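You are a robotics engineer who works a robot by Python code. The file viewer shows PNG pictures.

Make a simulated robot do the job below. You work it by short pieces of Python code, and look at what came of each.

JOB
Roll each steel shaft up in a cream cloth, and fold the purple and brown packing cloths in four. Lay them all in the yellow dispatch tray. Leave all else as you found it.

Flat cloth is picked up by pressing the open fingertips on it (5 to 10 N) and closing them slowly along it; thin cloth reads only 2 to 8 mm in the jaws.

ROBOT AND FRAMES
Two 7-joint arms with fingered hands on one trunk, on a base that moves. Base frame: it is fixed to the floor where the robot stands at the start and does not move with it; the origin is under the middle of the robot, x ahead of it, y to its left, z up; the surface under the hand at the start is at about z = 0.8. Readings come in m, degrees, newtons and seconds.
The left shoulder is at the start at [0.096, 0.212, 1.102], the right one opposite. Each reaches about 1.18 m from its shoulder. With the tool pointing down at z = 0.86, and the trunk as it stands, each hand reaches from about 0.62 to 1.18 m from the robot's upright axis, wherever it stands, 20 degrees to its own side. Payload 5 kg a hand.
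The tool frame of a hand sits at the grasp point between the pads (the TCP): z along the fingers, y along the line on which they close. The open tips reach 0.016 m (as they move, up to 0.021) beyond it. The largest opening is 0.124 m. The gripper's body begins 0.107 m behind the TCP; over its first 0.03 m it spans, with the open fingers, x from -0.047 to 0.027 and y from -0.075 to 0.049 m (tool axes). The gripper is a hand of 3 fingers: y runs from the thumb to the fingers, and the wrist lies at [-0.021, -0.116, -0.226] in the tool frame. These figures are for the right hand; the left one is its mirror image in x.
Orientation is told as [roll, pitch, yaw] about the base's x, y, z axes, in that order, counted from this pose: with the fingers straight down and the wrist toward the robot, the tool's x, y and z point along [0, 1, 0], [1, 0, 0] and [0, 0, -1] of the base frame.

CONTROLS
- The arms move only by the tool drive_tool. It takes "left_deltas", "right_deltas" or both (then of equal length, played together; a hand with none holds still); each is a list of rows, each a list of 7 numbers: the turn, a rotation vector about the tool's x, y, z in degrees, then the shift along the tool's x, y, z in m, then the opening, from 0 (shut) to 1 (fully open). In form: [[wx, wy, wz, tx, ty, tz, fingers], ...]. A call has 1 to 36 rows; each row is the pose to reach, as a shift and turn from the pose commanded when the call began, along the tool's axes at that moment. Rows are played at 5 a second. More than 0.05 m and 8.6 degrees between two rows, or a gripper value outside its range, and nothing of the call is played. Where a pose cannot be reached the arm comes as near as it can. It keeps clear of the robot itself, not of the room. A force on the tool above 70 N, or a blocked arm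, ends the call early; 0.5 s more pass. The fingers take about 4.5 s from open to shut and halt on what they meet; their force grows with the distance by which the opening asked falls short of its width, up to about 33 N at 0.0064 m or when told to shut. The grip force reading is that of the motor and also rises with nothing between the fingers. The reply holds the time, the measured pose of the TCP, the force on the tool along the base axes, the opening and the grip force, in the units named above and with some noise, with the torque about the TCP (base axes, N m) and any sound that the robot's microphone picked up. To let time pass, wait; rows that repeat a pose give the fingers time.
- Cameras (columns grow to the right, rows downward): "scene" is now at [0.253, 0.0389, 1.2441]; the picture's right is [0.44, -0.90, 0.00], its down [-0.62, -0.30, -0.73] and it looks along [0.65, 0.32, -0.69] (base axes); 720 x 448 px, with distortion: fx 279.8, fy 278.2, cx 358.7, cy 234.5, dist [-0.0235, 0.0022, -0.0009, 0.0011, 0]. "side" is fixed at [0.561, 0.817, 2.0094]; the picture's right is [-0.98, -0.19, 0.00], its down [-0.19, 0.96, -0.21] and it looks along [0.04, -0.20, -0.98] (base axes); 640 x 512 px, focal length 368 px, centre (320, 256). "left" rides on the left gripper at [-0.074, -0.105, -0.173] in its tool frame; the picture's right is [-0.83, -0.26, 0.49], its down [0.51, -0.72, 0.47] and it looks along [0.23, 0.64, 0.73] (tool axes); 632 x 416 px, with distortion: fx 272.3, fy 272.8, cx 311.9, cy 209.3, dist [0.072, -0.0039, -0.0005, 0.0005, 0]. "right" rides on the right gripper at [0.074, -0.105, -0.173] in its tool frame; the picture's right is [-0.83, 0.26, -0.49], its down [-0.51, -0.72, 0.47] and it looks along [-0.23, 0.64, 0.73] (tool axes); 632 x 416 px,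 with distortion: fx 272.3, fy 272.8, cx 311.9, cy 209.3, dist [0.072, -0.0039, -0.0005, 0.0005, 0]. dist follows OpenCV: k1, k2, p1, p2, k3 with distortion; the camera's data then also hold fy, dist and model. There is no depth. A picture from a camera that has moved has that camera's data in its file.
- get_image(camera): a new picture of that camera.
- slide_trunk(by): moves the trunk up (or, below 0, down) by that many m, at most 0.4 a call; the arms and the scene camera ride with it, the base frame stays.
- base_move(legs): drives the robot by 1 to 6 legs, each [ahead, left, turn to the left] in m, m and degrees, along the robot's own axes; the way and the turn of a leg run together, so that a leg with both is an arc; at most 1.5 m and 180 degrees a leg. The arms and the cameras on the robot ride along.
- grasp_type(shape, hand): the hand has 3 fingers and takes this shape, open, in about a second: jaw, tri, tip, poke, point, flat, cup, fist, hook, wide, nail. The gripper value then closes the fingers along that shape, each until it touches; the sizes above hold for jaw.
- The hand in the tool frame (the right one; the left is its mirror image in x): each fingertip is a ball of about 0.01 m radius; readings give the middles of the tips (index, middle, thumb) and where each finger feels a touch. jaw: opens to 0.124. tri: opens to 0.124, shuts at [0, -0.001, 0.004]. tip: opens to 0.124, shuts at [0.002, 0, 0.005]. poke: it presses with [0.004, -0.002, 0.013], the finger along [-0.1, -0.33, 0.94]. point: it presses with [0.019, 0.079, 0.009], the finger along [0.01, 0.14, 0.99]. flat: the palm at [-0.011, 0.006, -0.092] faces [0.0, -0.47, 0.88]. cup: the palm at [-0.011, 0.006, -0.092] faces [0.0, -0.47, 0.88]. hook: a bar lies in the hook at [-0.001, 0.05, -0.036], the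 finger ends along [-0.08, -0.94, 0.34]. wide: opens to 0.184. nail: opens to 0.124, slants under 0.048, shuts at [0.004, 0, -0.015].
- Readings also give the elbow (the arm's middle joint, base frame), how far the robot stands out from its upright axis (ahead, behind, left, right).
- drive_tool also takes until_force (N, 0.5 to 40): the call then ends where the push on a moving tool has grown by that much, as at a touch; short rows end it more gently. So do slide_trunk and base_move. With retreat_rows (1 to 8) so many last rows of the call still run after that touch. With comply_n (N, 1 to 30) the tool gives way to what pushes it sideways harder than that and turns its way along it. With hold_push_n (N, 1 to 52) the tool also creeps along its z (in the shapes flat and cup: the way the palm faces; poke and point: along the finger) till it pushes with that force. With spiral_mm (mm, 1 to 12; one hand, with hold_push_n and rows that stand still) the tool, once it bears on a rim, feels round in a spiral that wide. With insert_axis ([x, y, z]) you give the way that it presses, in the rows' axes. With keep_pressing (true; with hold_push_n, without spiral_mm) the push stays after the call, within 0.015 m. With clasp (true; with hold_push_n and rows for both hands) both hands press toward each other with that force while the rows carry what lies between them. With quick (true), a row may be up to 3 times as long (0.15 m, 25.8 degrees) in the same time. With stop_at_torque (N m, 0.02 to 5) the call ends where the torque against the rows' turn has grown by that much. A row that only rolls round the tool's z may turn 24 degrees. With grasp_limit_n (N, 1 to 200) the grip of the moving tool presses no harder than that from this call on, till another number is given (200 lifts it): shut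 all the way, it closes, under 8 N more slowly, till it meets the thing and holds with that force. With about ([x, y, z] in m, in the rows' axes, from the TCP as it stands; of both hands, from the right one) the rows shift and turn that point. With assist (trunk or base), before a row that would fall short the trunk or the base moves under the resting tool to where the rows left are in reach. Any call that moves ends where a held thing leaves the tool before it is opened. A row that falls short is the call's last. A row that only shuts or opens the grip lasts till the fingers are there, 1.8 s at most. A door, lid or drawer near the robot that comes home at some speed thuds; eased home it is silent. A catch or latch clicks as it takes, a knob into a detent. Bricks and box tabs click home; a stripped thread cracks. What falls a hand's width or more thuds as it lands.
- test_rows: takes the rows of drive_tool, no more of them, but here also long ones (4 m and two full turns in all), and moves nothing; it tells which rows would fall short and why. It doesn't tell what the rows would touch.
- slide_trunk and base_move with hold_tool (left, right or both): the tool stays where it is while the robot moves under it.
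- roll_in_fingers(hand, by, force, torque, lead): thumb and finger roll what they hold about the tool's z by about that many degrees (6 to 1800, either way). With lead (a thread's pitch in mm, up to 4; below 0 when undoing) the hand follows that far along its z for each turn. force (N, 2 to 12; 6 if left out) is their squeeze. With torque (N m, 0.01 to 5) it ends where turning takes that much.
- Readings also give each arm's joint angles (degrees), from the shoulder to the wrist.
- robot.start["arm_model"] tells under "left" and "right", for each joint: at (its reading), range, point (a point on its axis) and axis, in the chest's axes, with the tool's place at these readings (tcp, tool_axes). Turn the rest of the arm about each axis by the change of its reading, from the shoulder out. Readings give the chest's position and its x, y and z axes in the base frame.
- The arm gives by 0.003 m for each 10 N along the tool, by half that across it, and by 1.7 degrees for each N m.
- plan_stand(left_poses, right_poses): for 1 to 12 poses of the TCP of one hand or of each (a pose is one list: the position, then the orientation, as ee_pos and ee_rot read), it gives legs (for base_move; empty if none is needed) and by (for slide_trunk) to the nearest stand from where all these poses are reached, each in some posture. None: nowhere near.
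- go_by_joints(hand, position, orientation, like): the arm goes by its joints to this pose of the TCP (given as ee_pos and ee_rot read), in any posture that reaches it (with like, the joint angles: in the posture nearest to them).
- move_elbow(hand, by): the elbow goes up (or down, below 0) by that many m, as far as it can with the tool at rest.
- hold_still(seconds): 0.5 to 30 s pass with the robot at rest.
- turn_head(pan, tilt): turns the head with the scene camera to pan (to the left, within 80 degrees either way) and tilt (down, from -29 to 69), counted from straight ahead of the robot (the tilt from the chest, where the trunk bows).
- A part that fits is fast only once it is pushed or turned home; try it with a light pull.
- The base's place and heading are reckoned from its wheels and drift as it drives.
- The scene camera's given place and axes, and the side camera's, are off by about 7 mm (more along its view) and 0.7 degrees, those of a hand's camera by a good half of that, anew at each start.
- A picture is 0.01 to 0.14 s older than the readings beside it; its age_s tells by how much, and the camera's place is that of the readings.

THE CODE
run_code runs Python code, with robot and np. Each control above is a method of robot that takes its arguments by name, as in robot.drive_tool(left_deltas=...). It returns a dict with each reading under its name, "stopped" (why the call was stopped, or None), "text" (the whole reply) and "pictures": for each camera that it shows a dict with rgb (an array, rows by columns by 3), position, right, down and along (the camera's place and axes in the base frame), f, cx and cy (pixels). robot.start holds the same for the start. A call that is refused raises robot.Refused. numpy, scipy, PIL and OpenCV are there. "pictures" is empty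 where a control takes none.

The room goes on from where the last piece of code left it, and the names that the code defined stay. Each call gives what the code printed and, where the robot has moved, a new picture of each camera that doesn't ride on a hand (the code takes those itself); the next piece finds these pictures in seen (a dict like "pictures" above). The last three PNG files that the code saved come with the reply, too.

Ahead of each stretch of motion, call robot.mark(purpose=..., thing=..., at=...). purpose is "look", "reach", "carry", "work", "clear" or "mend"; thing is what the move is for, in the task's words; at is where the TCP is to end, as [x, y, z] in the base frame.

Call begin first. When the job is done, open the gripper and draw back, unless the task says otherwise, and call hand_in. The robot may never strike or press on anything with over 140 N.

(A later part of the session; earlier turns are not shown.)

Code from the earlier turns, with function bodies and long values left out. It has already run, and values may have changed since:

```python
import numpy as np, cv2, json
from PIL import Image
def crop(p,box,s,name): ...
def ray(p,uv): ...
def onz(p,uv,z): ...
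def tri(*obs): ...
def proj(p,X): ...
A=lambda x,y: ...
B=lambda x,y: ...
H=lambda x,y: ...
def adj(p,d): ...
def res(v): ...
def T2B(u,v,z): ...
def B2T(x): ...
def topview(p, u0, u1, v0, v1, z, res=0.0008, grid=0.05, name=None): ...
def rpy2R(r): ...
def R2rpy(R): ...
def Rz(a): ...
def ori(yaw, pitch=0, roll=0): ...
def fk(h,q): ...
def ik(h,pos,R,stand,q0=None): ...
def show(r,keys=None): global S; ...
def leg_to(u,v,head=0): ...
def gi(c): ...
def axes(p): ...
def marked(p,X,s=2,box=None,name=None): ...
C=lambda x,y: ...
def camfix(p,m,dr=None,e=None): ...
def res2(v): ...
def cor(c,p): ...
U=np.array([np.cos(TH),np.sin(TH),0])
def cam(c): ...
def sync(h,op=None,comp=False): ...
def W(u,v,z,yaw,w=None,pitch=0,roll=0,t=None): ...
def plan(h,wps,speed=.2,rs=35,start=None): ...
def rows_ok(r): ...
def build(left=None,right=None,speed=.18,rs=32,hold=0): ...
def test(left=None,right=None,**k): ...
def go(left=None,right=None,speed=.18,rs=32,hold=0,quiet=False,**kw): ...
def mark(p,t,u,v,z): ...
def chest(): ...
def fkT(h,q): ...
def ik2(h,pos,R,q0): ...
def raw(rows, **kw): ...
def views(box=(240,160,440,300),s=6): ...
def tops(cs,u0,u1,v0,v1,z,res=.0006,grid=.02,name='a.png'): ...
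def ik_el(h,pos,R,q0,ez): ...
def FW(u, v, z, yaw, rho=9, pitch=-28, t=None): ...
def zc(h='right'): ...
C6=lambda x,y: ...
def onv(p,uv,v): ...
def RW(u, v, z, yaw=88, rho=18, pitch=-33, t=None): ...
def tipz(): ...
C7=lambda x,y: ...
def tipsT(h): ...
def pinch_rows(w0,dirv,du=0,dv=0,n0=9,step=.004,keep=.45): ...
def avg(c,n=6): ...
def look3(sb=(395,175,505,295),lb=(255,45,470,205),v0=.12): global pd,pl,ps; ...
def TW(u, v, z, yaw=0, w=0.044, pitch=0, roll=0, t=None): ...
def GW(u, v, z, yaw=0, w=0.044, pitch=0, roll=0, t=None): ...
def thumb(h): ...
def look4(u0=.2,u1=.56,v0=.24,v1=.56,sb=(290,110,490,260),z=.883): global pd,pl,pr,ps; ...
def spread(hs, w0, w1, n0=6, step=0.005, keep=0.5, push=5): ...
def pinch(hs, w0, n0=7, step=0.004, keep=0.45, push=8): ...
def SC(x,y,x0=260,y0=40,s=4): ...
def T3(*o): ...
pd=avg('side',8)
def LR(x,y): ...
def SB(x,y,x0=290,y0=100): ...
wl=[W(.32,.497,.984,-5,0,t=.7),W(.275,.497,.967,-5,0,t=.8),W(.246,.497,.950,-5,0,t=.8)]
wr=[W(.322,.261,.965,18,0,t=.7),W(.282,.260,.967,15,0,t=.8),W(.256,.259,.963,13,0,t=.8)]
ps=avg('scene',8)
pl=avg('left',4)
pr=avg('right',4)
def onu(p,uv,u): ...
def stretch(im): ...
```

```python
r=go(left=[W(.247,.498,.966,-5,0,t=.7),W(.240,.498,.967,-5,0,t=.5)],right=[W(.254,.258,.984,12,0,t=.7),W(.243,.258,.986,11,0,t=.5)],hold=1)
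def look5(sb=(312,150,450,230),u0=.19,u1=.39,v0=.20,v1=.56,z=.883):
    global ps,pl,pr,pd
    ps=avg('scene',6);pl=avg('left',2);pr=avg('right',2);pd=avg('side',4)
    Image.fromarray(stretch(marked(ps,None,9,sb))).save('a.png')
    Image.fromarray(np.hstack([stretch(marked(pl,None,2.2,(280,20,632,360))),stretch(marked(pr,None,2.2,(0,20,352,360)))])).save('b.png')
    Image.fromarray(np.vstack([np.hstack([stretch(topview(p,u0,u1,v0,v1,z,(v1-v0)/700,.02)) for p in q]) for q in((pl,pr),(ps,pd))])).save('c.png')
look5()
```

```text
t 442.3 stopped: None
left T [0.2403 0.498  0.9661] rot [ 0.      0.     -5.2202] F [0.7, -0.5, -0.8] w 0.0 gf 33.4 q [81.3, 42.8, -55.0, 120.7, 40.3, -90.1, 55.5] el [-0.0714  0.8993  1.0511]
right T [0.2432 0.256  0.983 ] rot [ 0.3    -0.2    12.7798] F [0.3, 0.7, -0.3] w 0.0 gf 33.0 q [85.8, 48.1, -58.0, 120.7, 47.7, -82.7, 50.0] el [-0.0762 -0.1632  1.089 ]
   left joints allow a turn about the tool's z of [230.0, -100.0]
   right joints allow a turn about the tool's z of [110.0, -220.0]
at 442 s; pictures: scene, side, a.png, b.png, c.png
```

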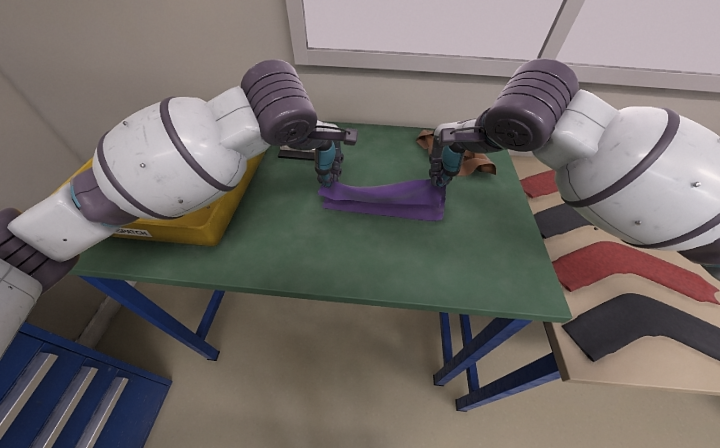

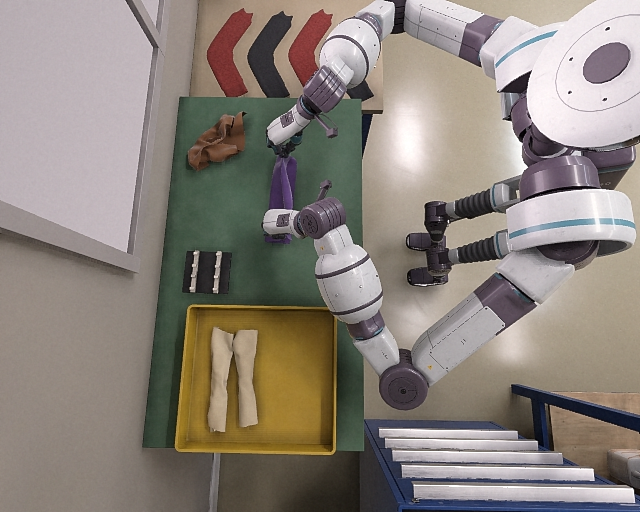

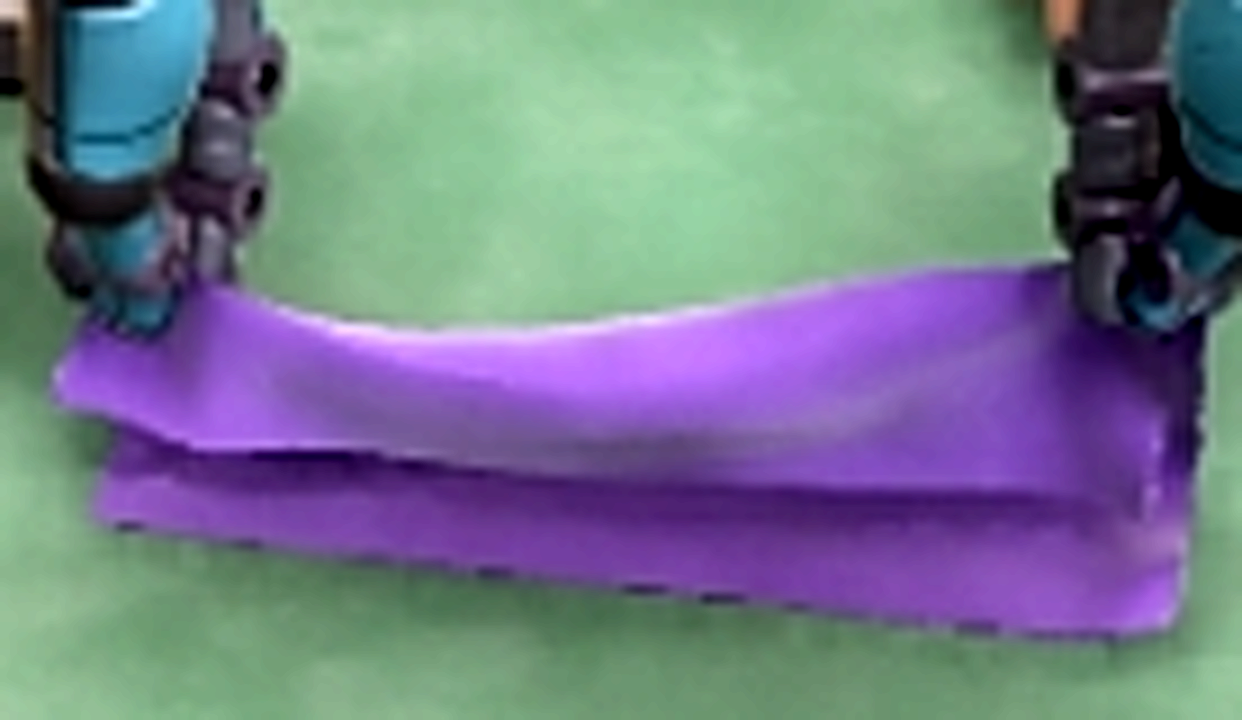

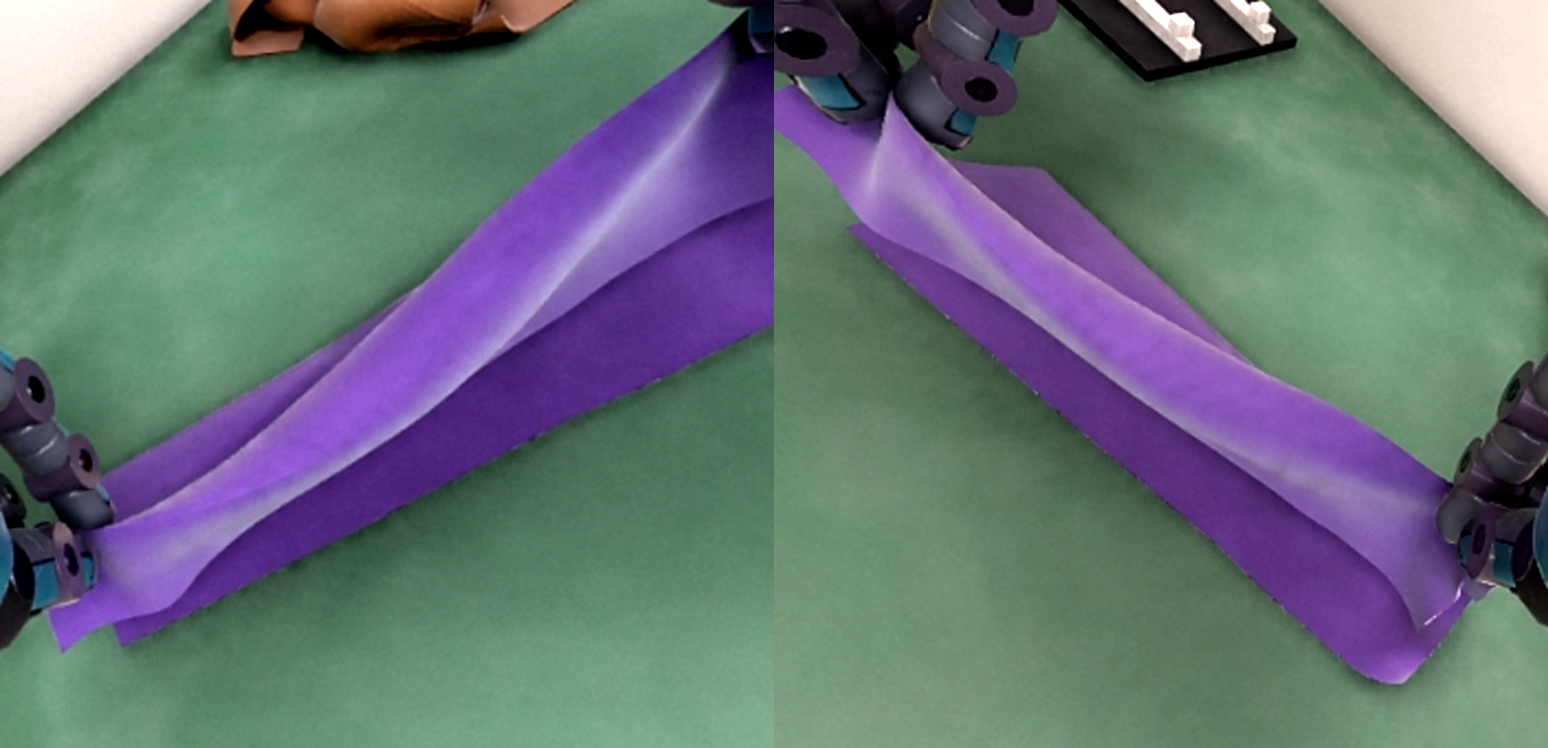

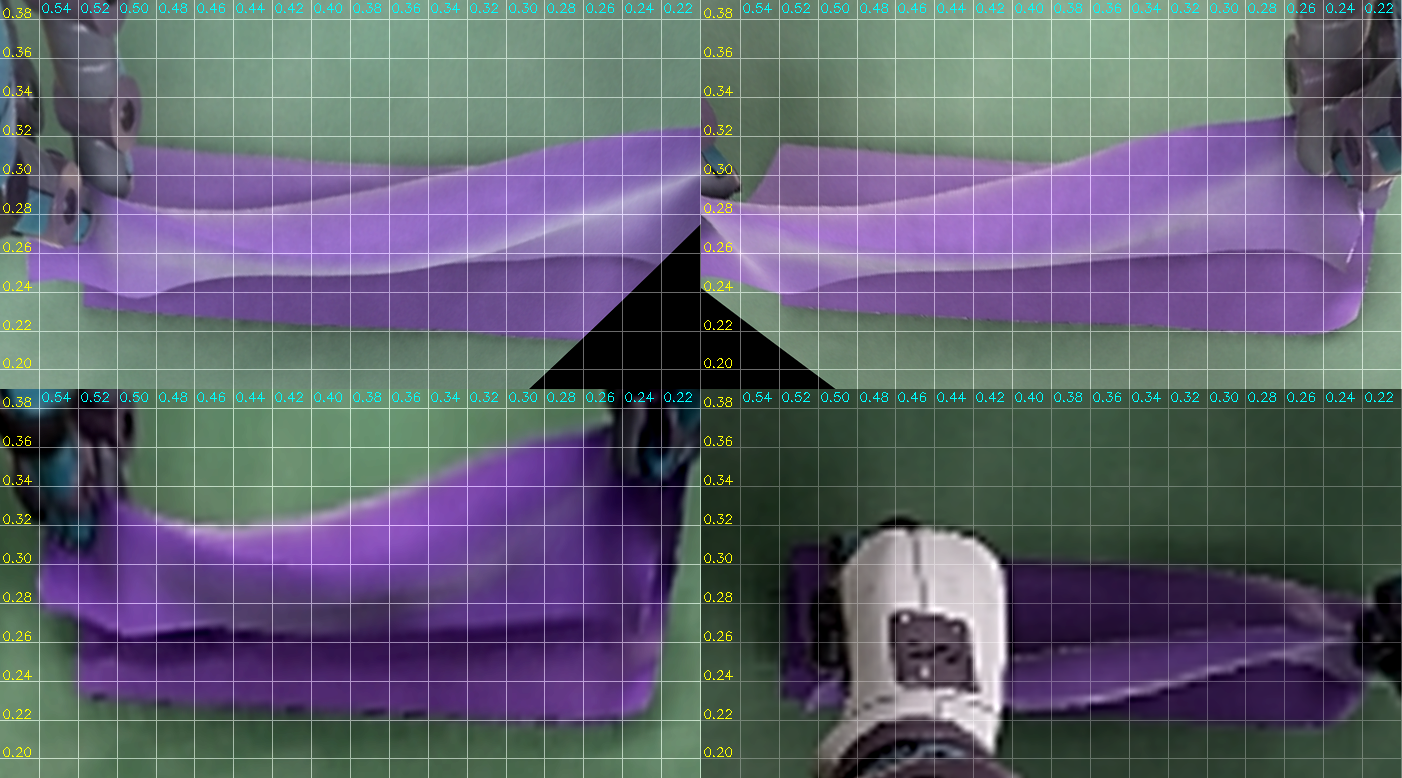

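```python
mark('work','purple packing cloth',0.275,0.496,0.903)
wl=[W(.234,.496,.950,-5,0,t=.7),W(.238,.496,.934,-5,0,t=.6),W(.255,.496,.917,-5,0,t=.7),W(.274,.496,.904,-5,0,t=.7)]
wr=[W(.224,.257,.968,10,0,t=.7),W(.228,.257,.950,10,0,t=.6),W(.255,.257,.928,10,0,t=.7),W(.286,.257,.903,10,0,t=.7)]
r=go(left=wl,right=wr)
look5(sb=(312,150,450,230))
```

```text
t 445.7 stopped: None
left T [0.274  0.4954 0.9038] rot [ 0.      0.     -5.2202] F [0.4, -0.7, 0.6] w 0.0 gf 31.8 q [78.4, 41.1, -57.6, 114.0, 35.9, -83.3, 53.6] el [-0.0756  0.888   1.028 ]
right T [0.2857 0.2565 0.9008] rot [ 0.     -0.2    11.6798] F [-0.2, 0.5, 0.3] w 0.0 gf 32.7 q [82.1, 45.6, -62.0, 112.4, 41.4, -75.1, 48.9] el [-0.075  -0.1461  1.0589]
   left joints allow a turn about the tool's z of [220.0, -110.0]
   right joints allow a turn about the tool's z of [120.0, -210.0]
at 446 s; pictures: scene, side, a.png, b.png, c.png
```

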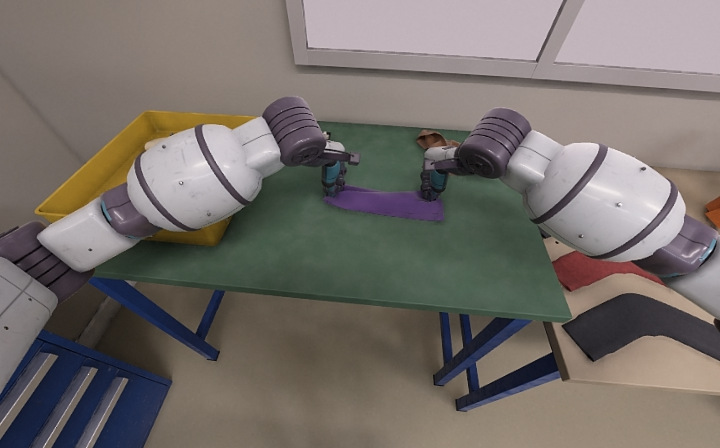

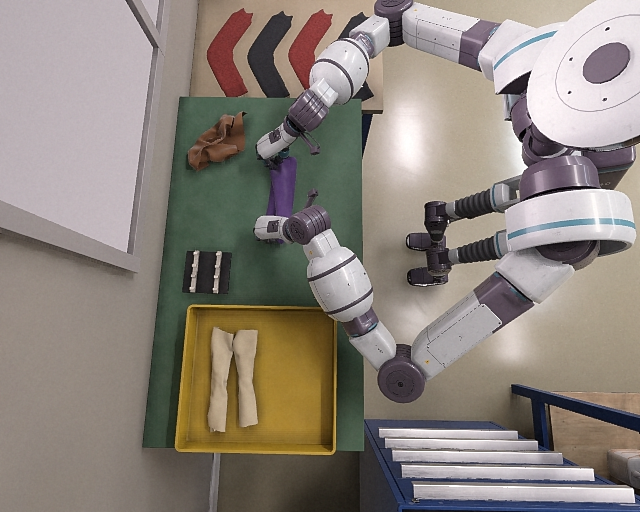

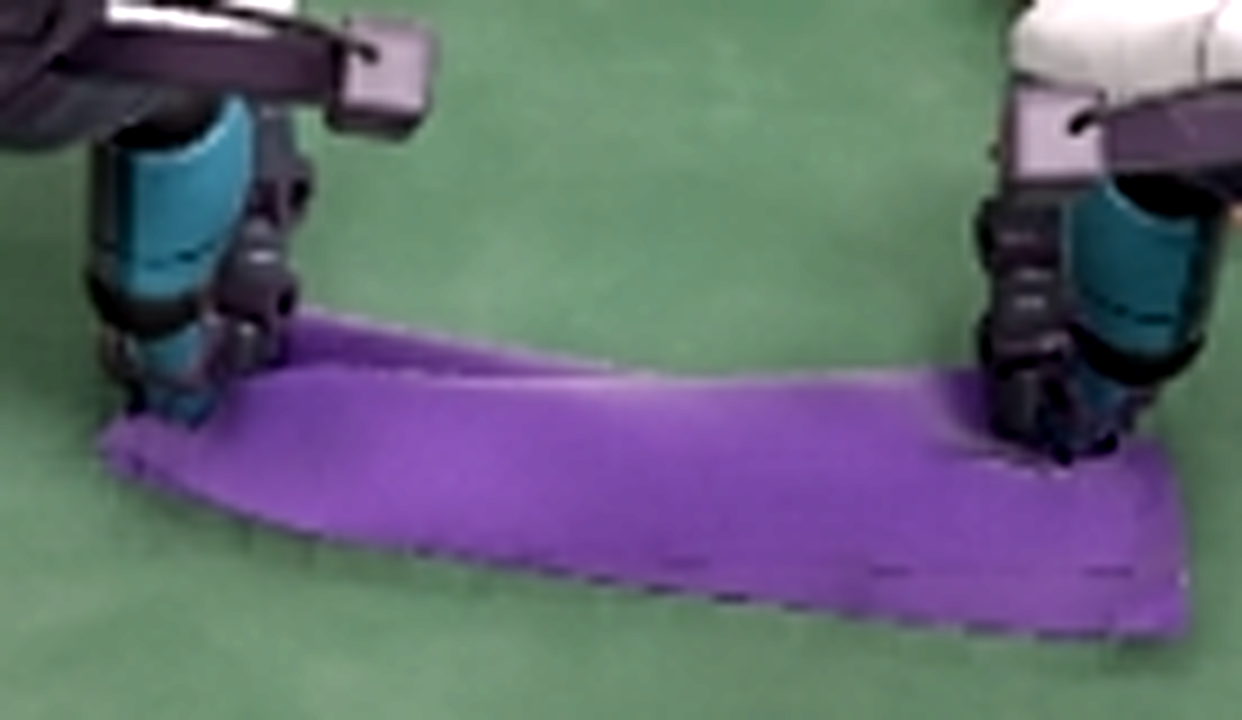

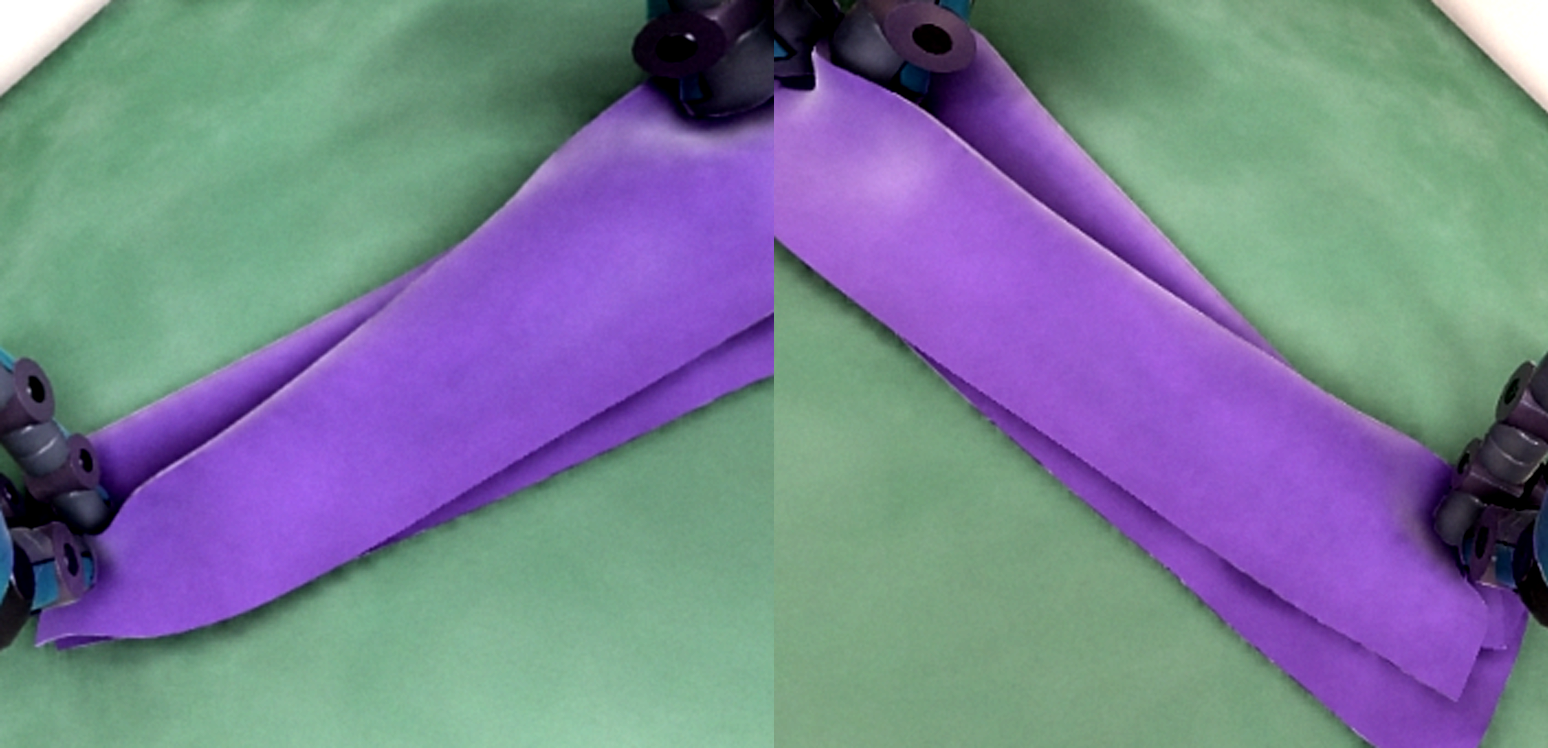

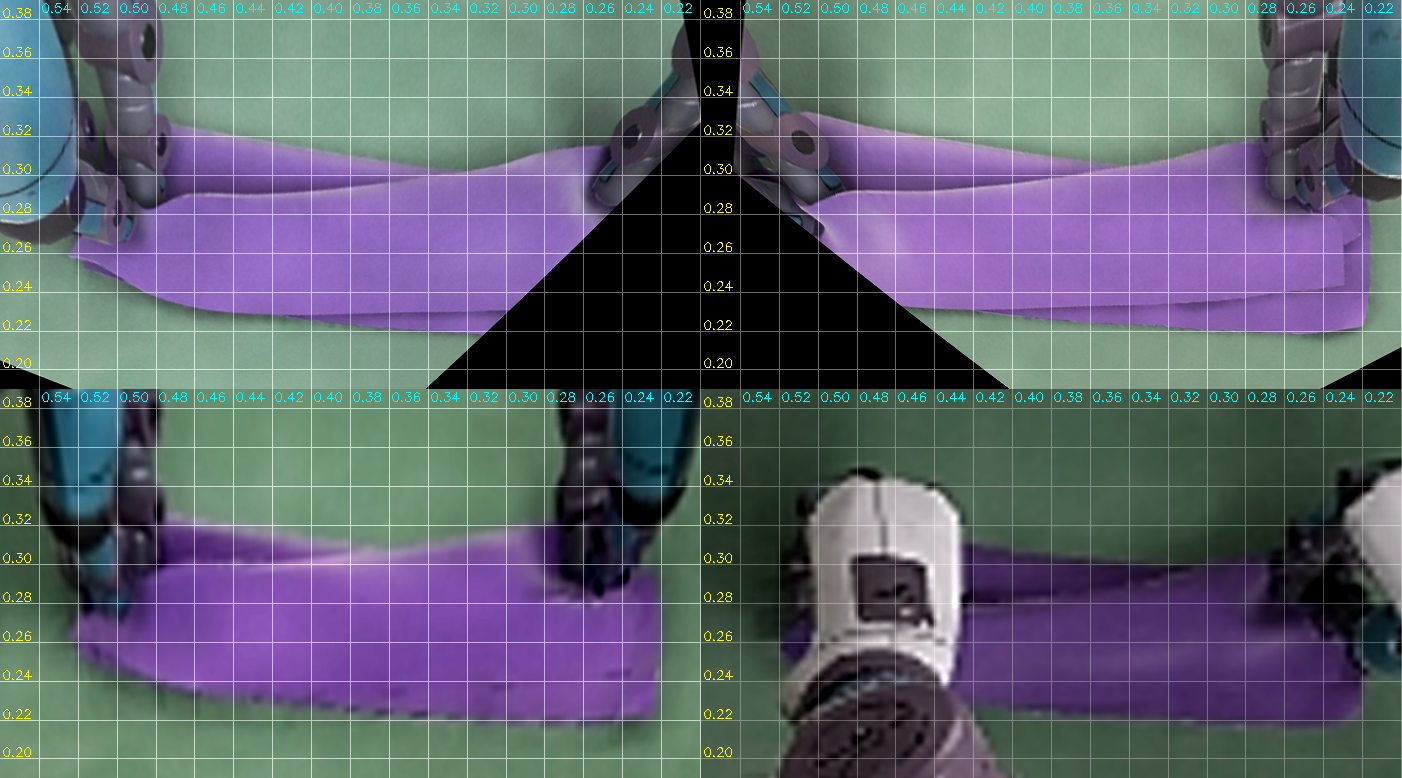

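```python
mark('mend','purple packing cloth',0.195,0.505,0.904)
wl=[W(.29,.498,.98,-5,0,t=1.0),W(.35,.503,1.085,-5,0,t=1.2),W(.398,.505,1.108,-5,0,t=.8),W(.40,.505,1.095,-5,0,t=.6),W(.378,.505,1.07,-5,0,t=.7),W(.31,.505,1.015,-5,0,t=1.0),W(.215,.505,.968,-5,0,t=1.3)]
wr=[W(.295,.262,.962,10,0,t=1.0),W(.35,.269,1.057,12,0,t=1.2),W(.398,.272,1.078,16,0,t=.8),W(.40,.272,1.063,18,0,t=.6),W(.378,.272,1.038,18,0,t=.7),W(.315,.272,.995,15,0,t=1.0),W(.25,.271,.978,12,0,t=1.3)]
r=go(left=wl,right=wr)
look5(sb=(305,140,455,235),u0=.17,u1=.45)
```

```text
t 452.8 stopped: None
left T [0.2148 0.5051 0.9671] rot [-0.1     0.1    -5.1202] F [0.0, -0.1, -0.5] w 0.0 gf 32.9 q [80.1, 44.9, -54.7, 124.4, 40.6, -90.9, 57.0] el [-0.0852  0.9131  1.0519]
right T [0.249  0.2696 0.9754] rot [ 0.1     0.2    13.7798] F [0.0, 0.8, 0.1] w 0.0 gf 33.5 q [85.8, 46.3, -59.0, 119.1, 47.0, -82.4, 49.4] el [-0.067  -0.1516  1.0849]
   left joints allow a turn about the tool's z of [230.0, -100.0]
   right joints allow a turn about the tool's z of [120.0, -220.0]
at 453 s; pictures: scene, side, a.png, b.png, c.png
```

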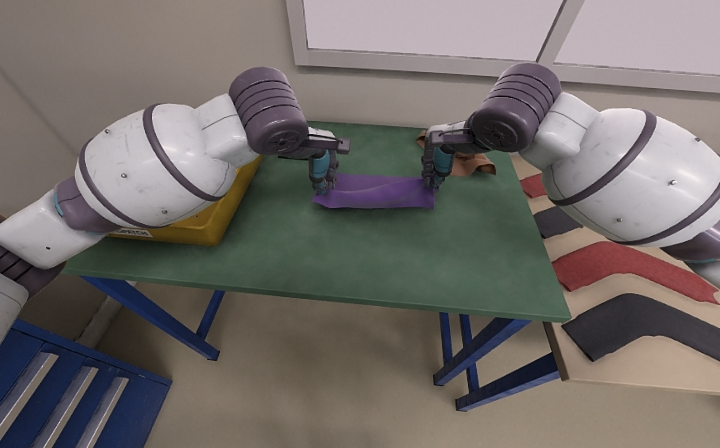

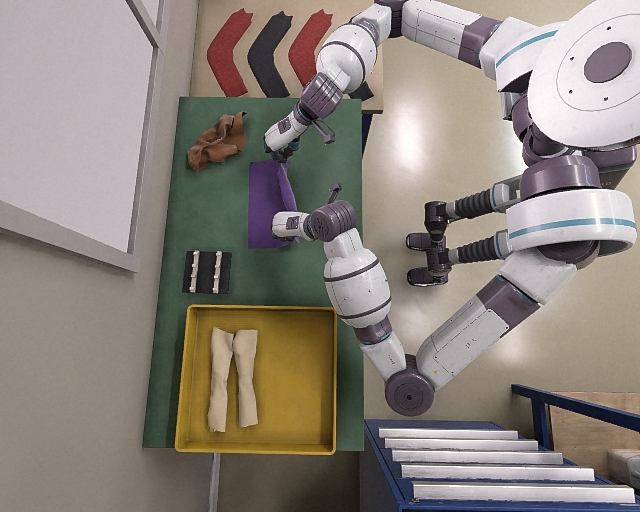

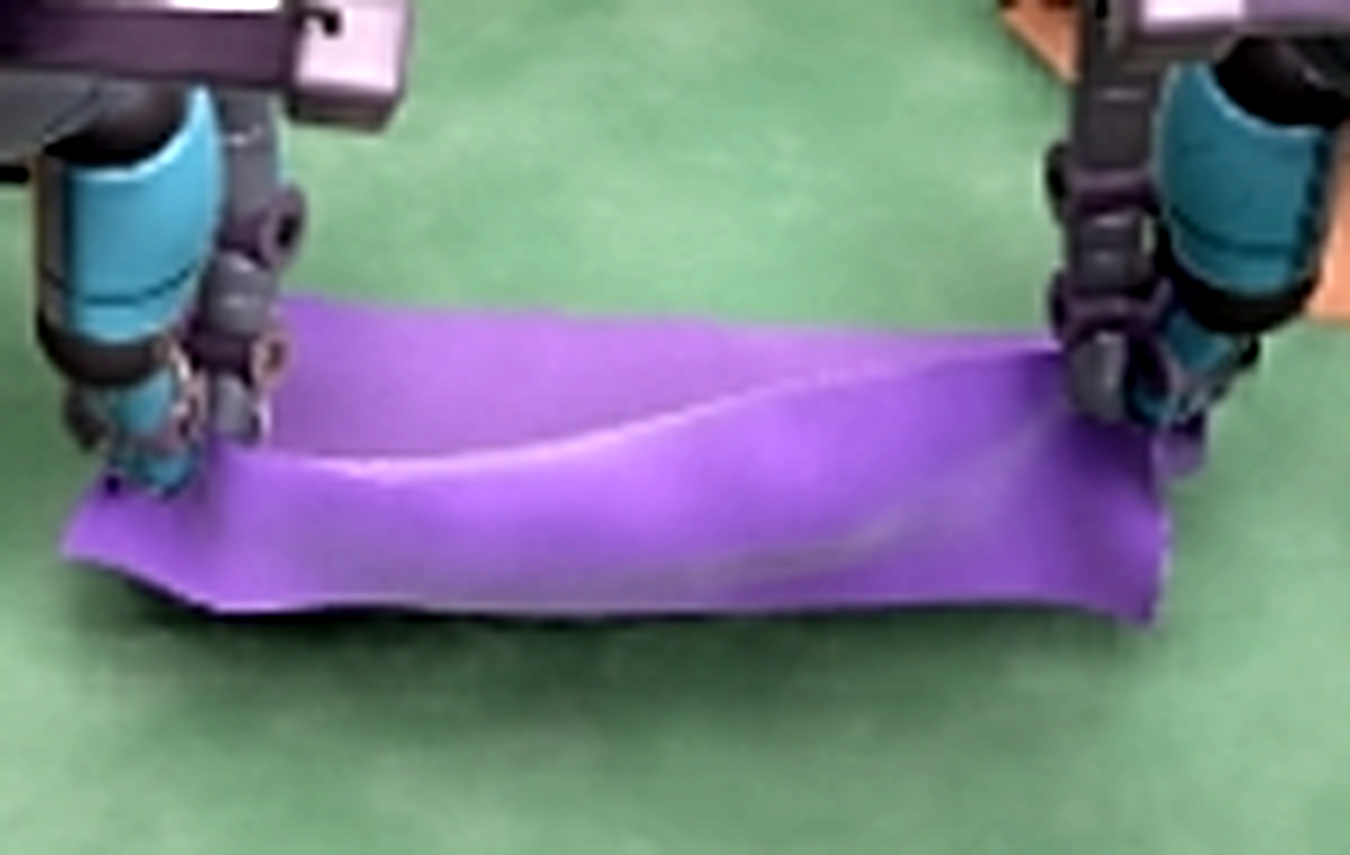

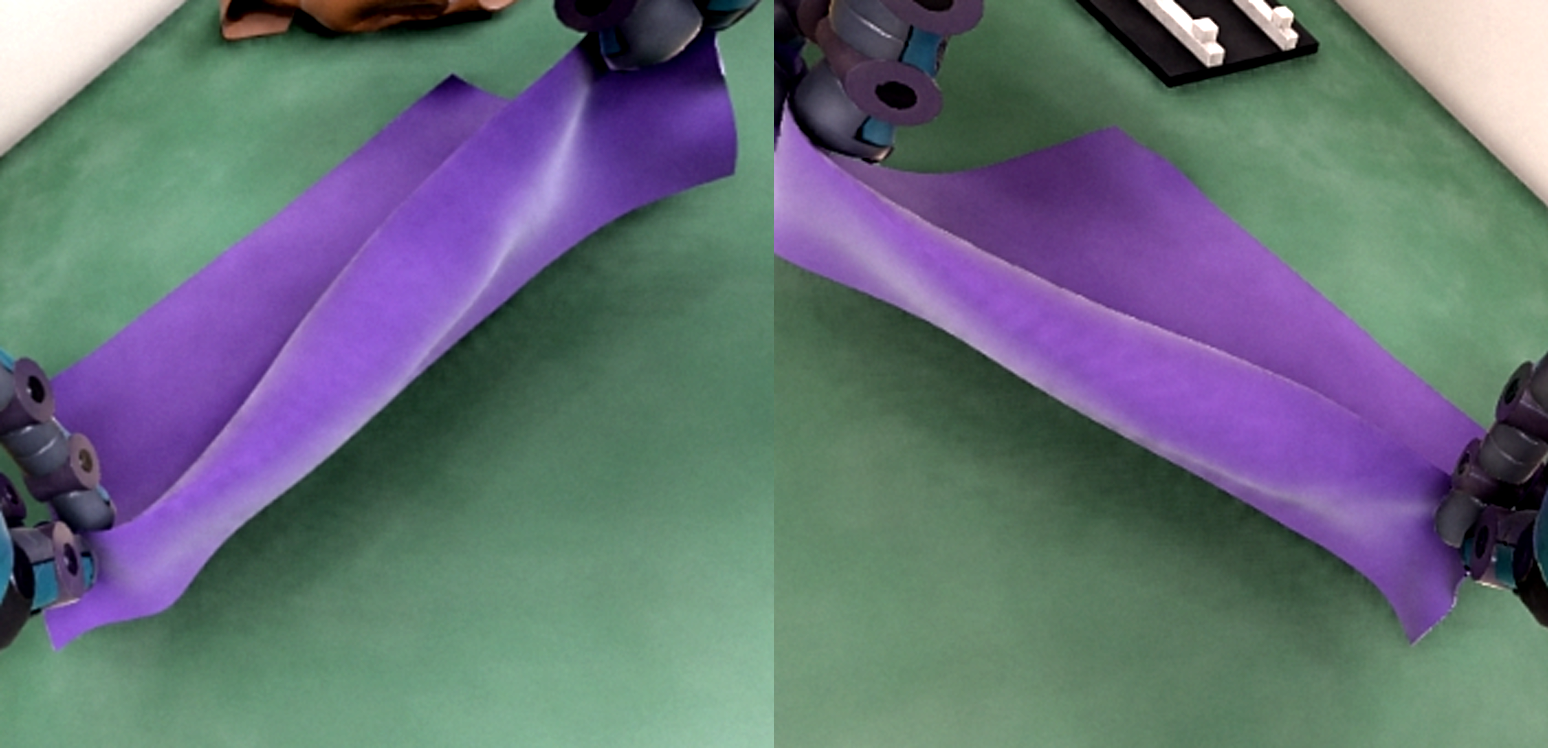

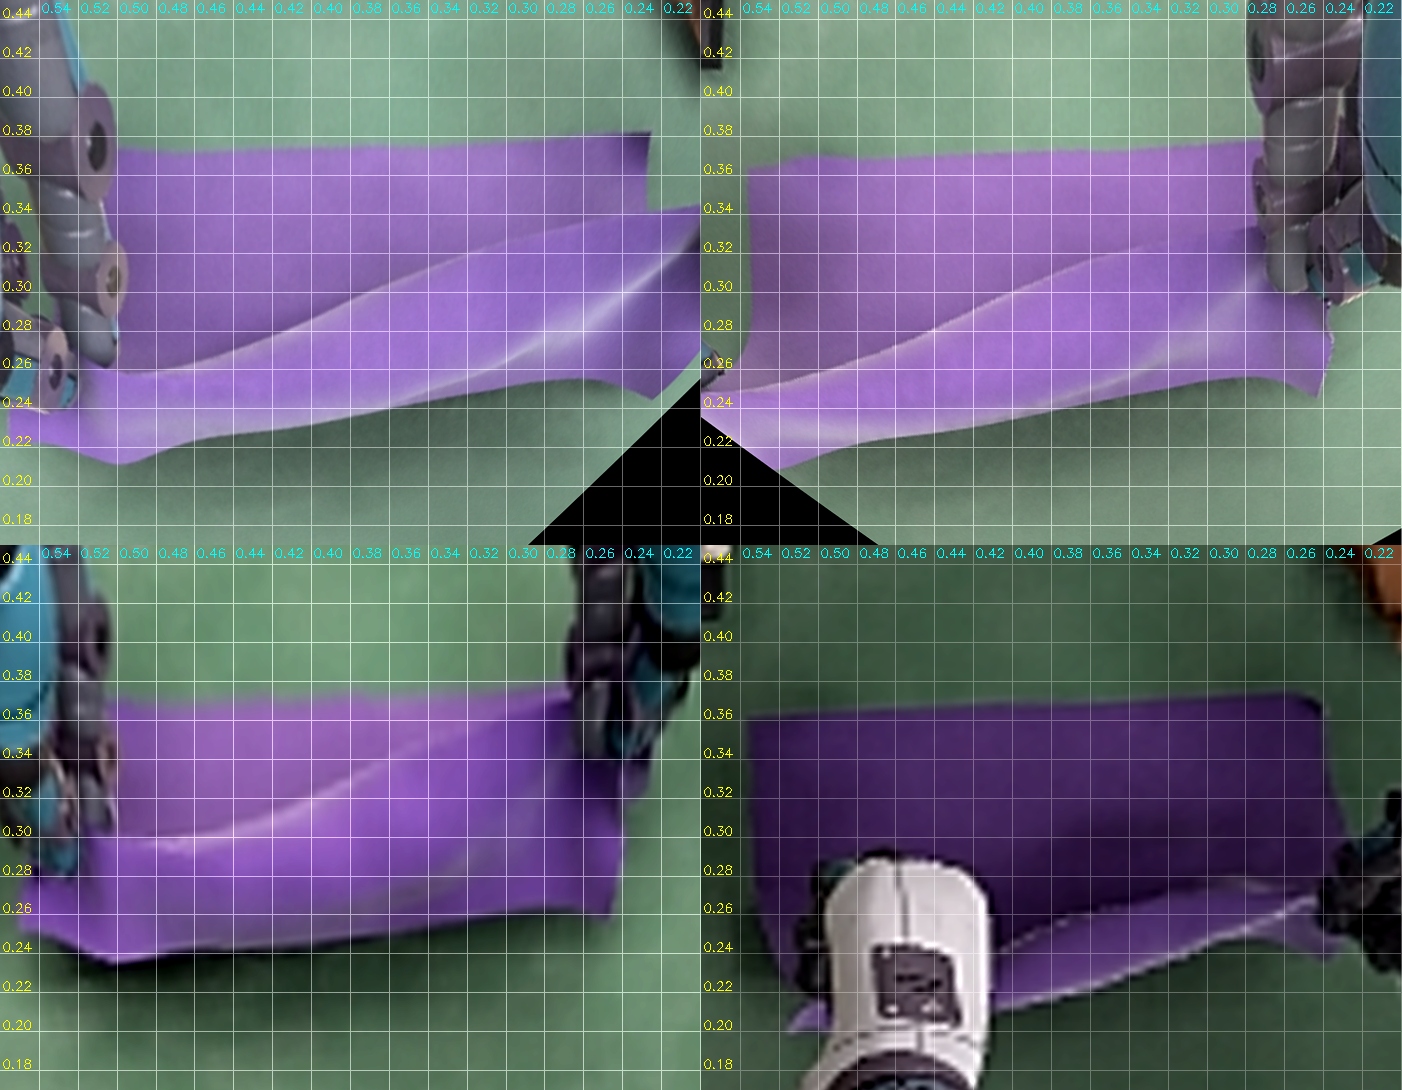

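```python
wl=[W(.19,.505,.962,-5,0,t=.6),W(.183,.505,.946,-5,0,t=.5),W(.205,.505,.924,-5,0,t=.7),W(.20,.505,.909,-5,0,t=.5),W(.165,.505,.904,-5,0,t=.9)]
wr=[W(.225,.271,.975,10,0,t=.6),W(.218,.271,.960,10,0,t=.5),W(.245,.271,.932,10,0,t=.7),W(.238,.271,.910,10,0,t=.5),W(.198,.271,.902,10,0,t=.9)]
test(wl,wr)
r=go(left=wl,right=wr)
look5(sb=(295,150,460,260),u0=.09,u1=.41)
```

```text
16 rows: every row is in reach
left fingertips at the last pose, as now bent (base frame): [[0.655, 0.516, 0.899], [0.65, 0.547, 0.901], [0.64, 0.528, 0.901]]
right fingertips at the last pose, as now bent (base frame): [[0.724, 0.313, 0.895], [0.736, 0.291, 0.895], [0.723, 0.301, 0.9]]
t 457.0 stopped: None
left T [0.165  0.5053 0.9038] rot [-0.2    -0.1    -5.1202] F [0.6, -0.7, 1.4] w 0.0 gf 33.4 q [72.7, 47.8, -57.2, 129.9, 33.5, -88.1, 61.0] el [-0.1247  0.9303  1.0249]
right T [0.198  0.2679 0.8995] rot [ 0.1     0.1    11.8798] F [0.3, 0.4, 0.9] w 0.0 gf 32.8 q [77.8, 49.1, -61.7, 125.0, 38.1, -80.1, 55.6] el [-0.1055 -0.1683  1.051 ]
   left joints allow a turn about the tool's z of [240.0, -90.0]
   right joints allow a turn about the tool's z of [100.0, -230.0]
at 457 s; pictures: scene, side, a.png, b.png, c.png
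```

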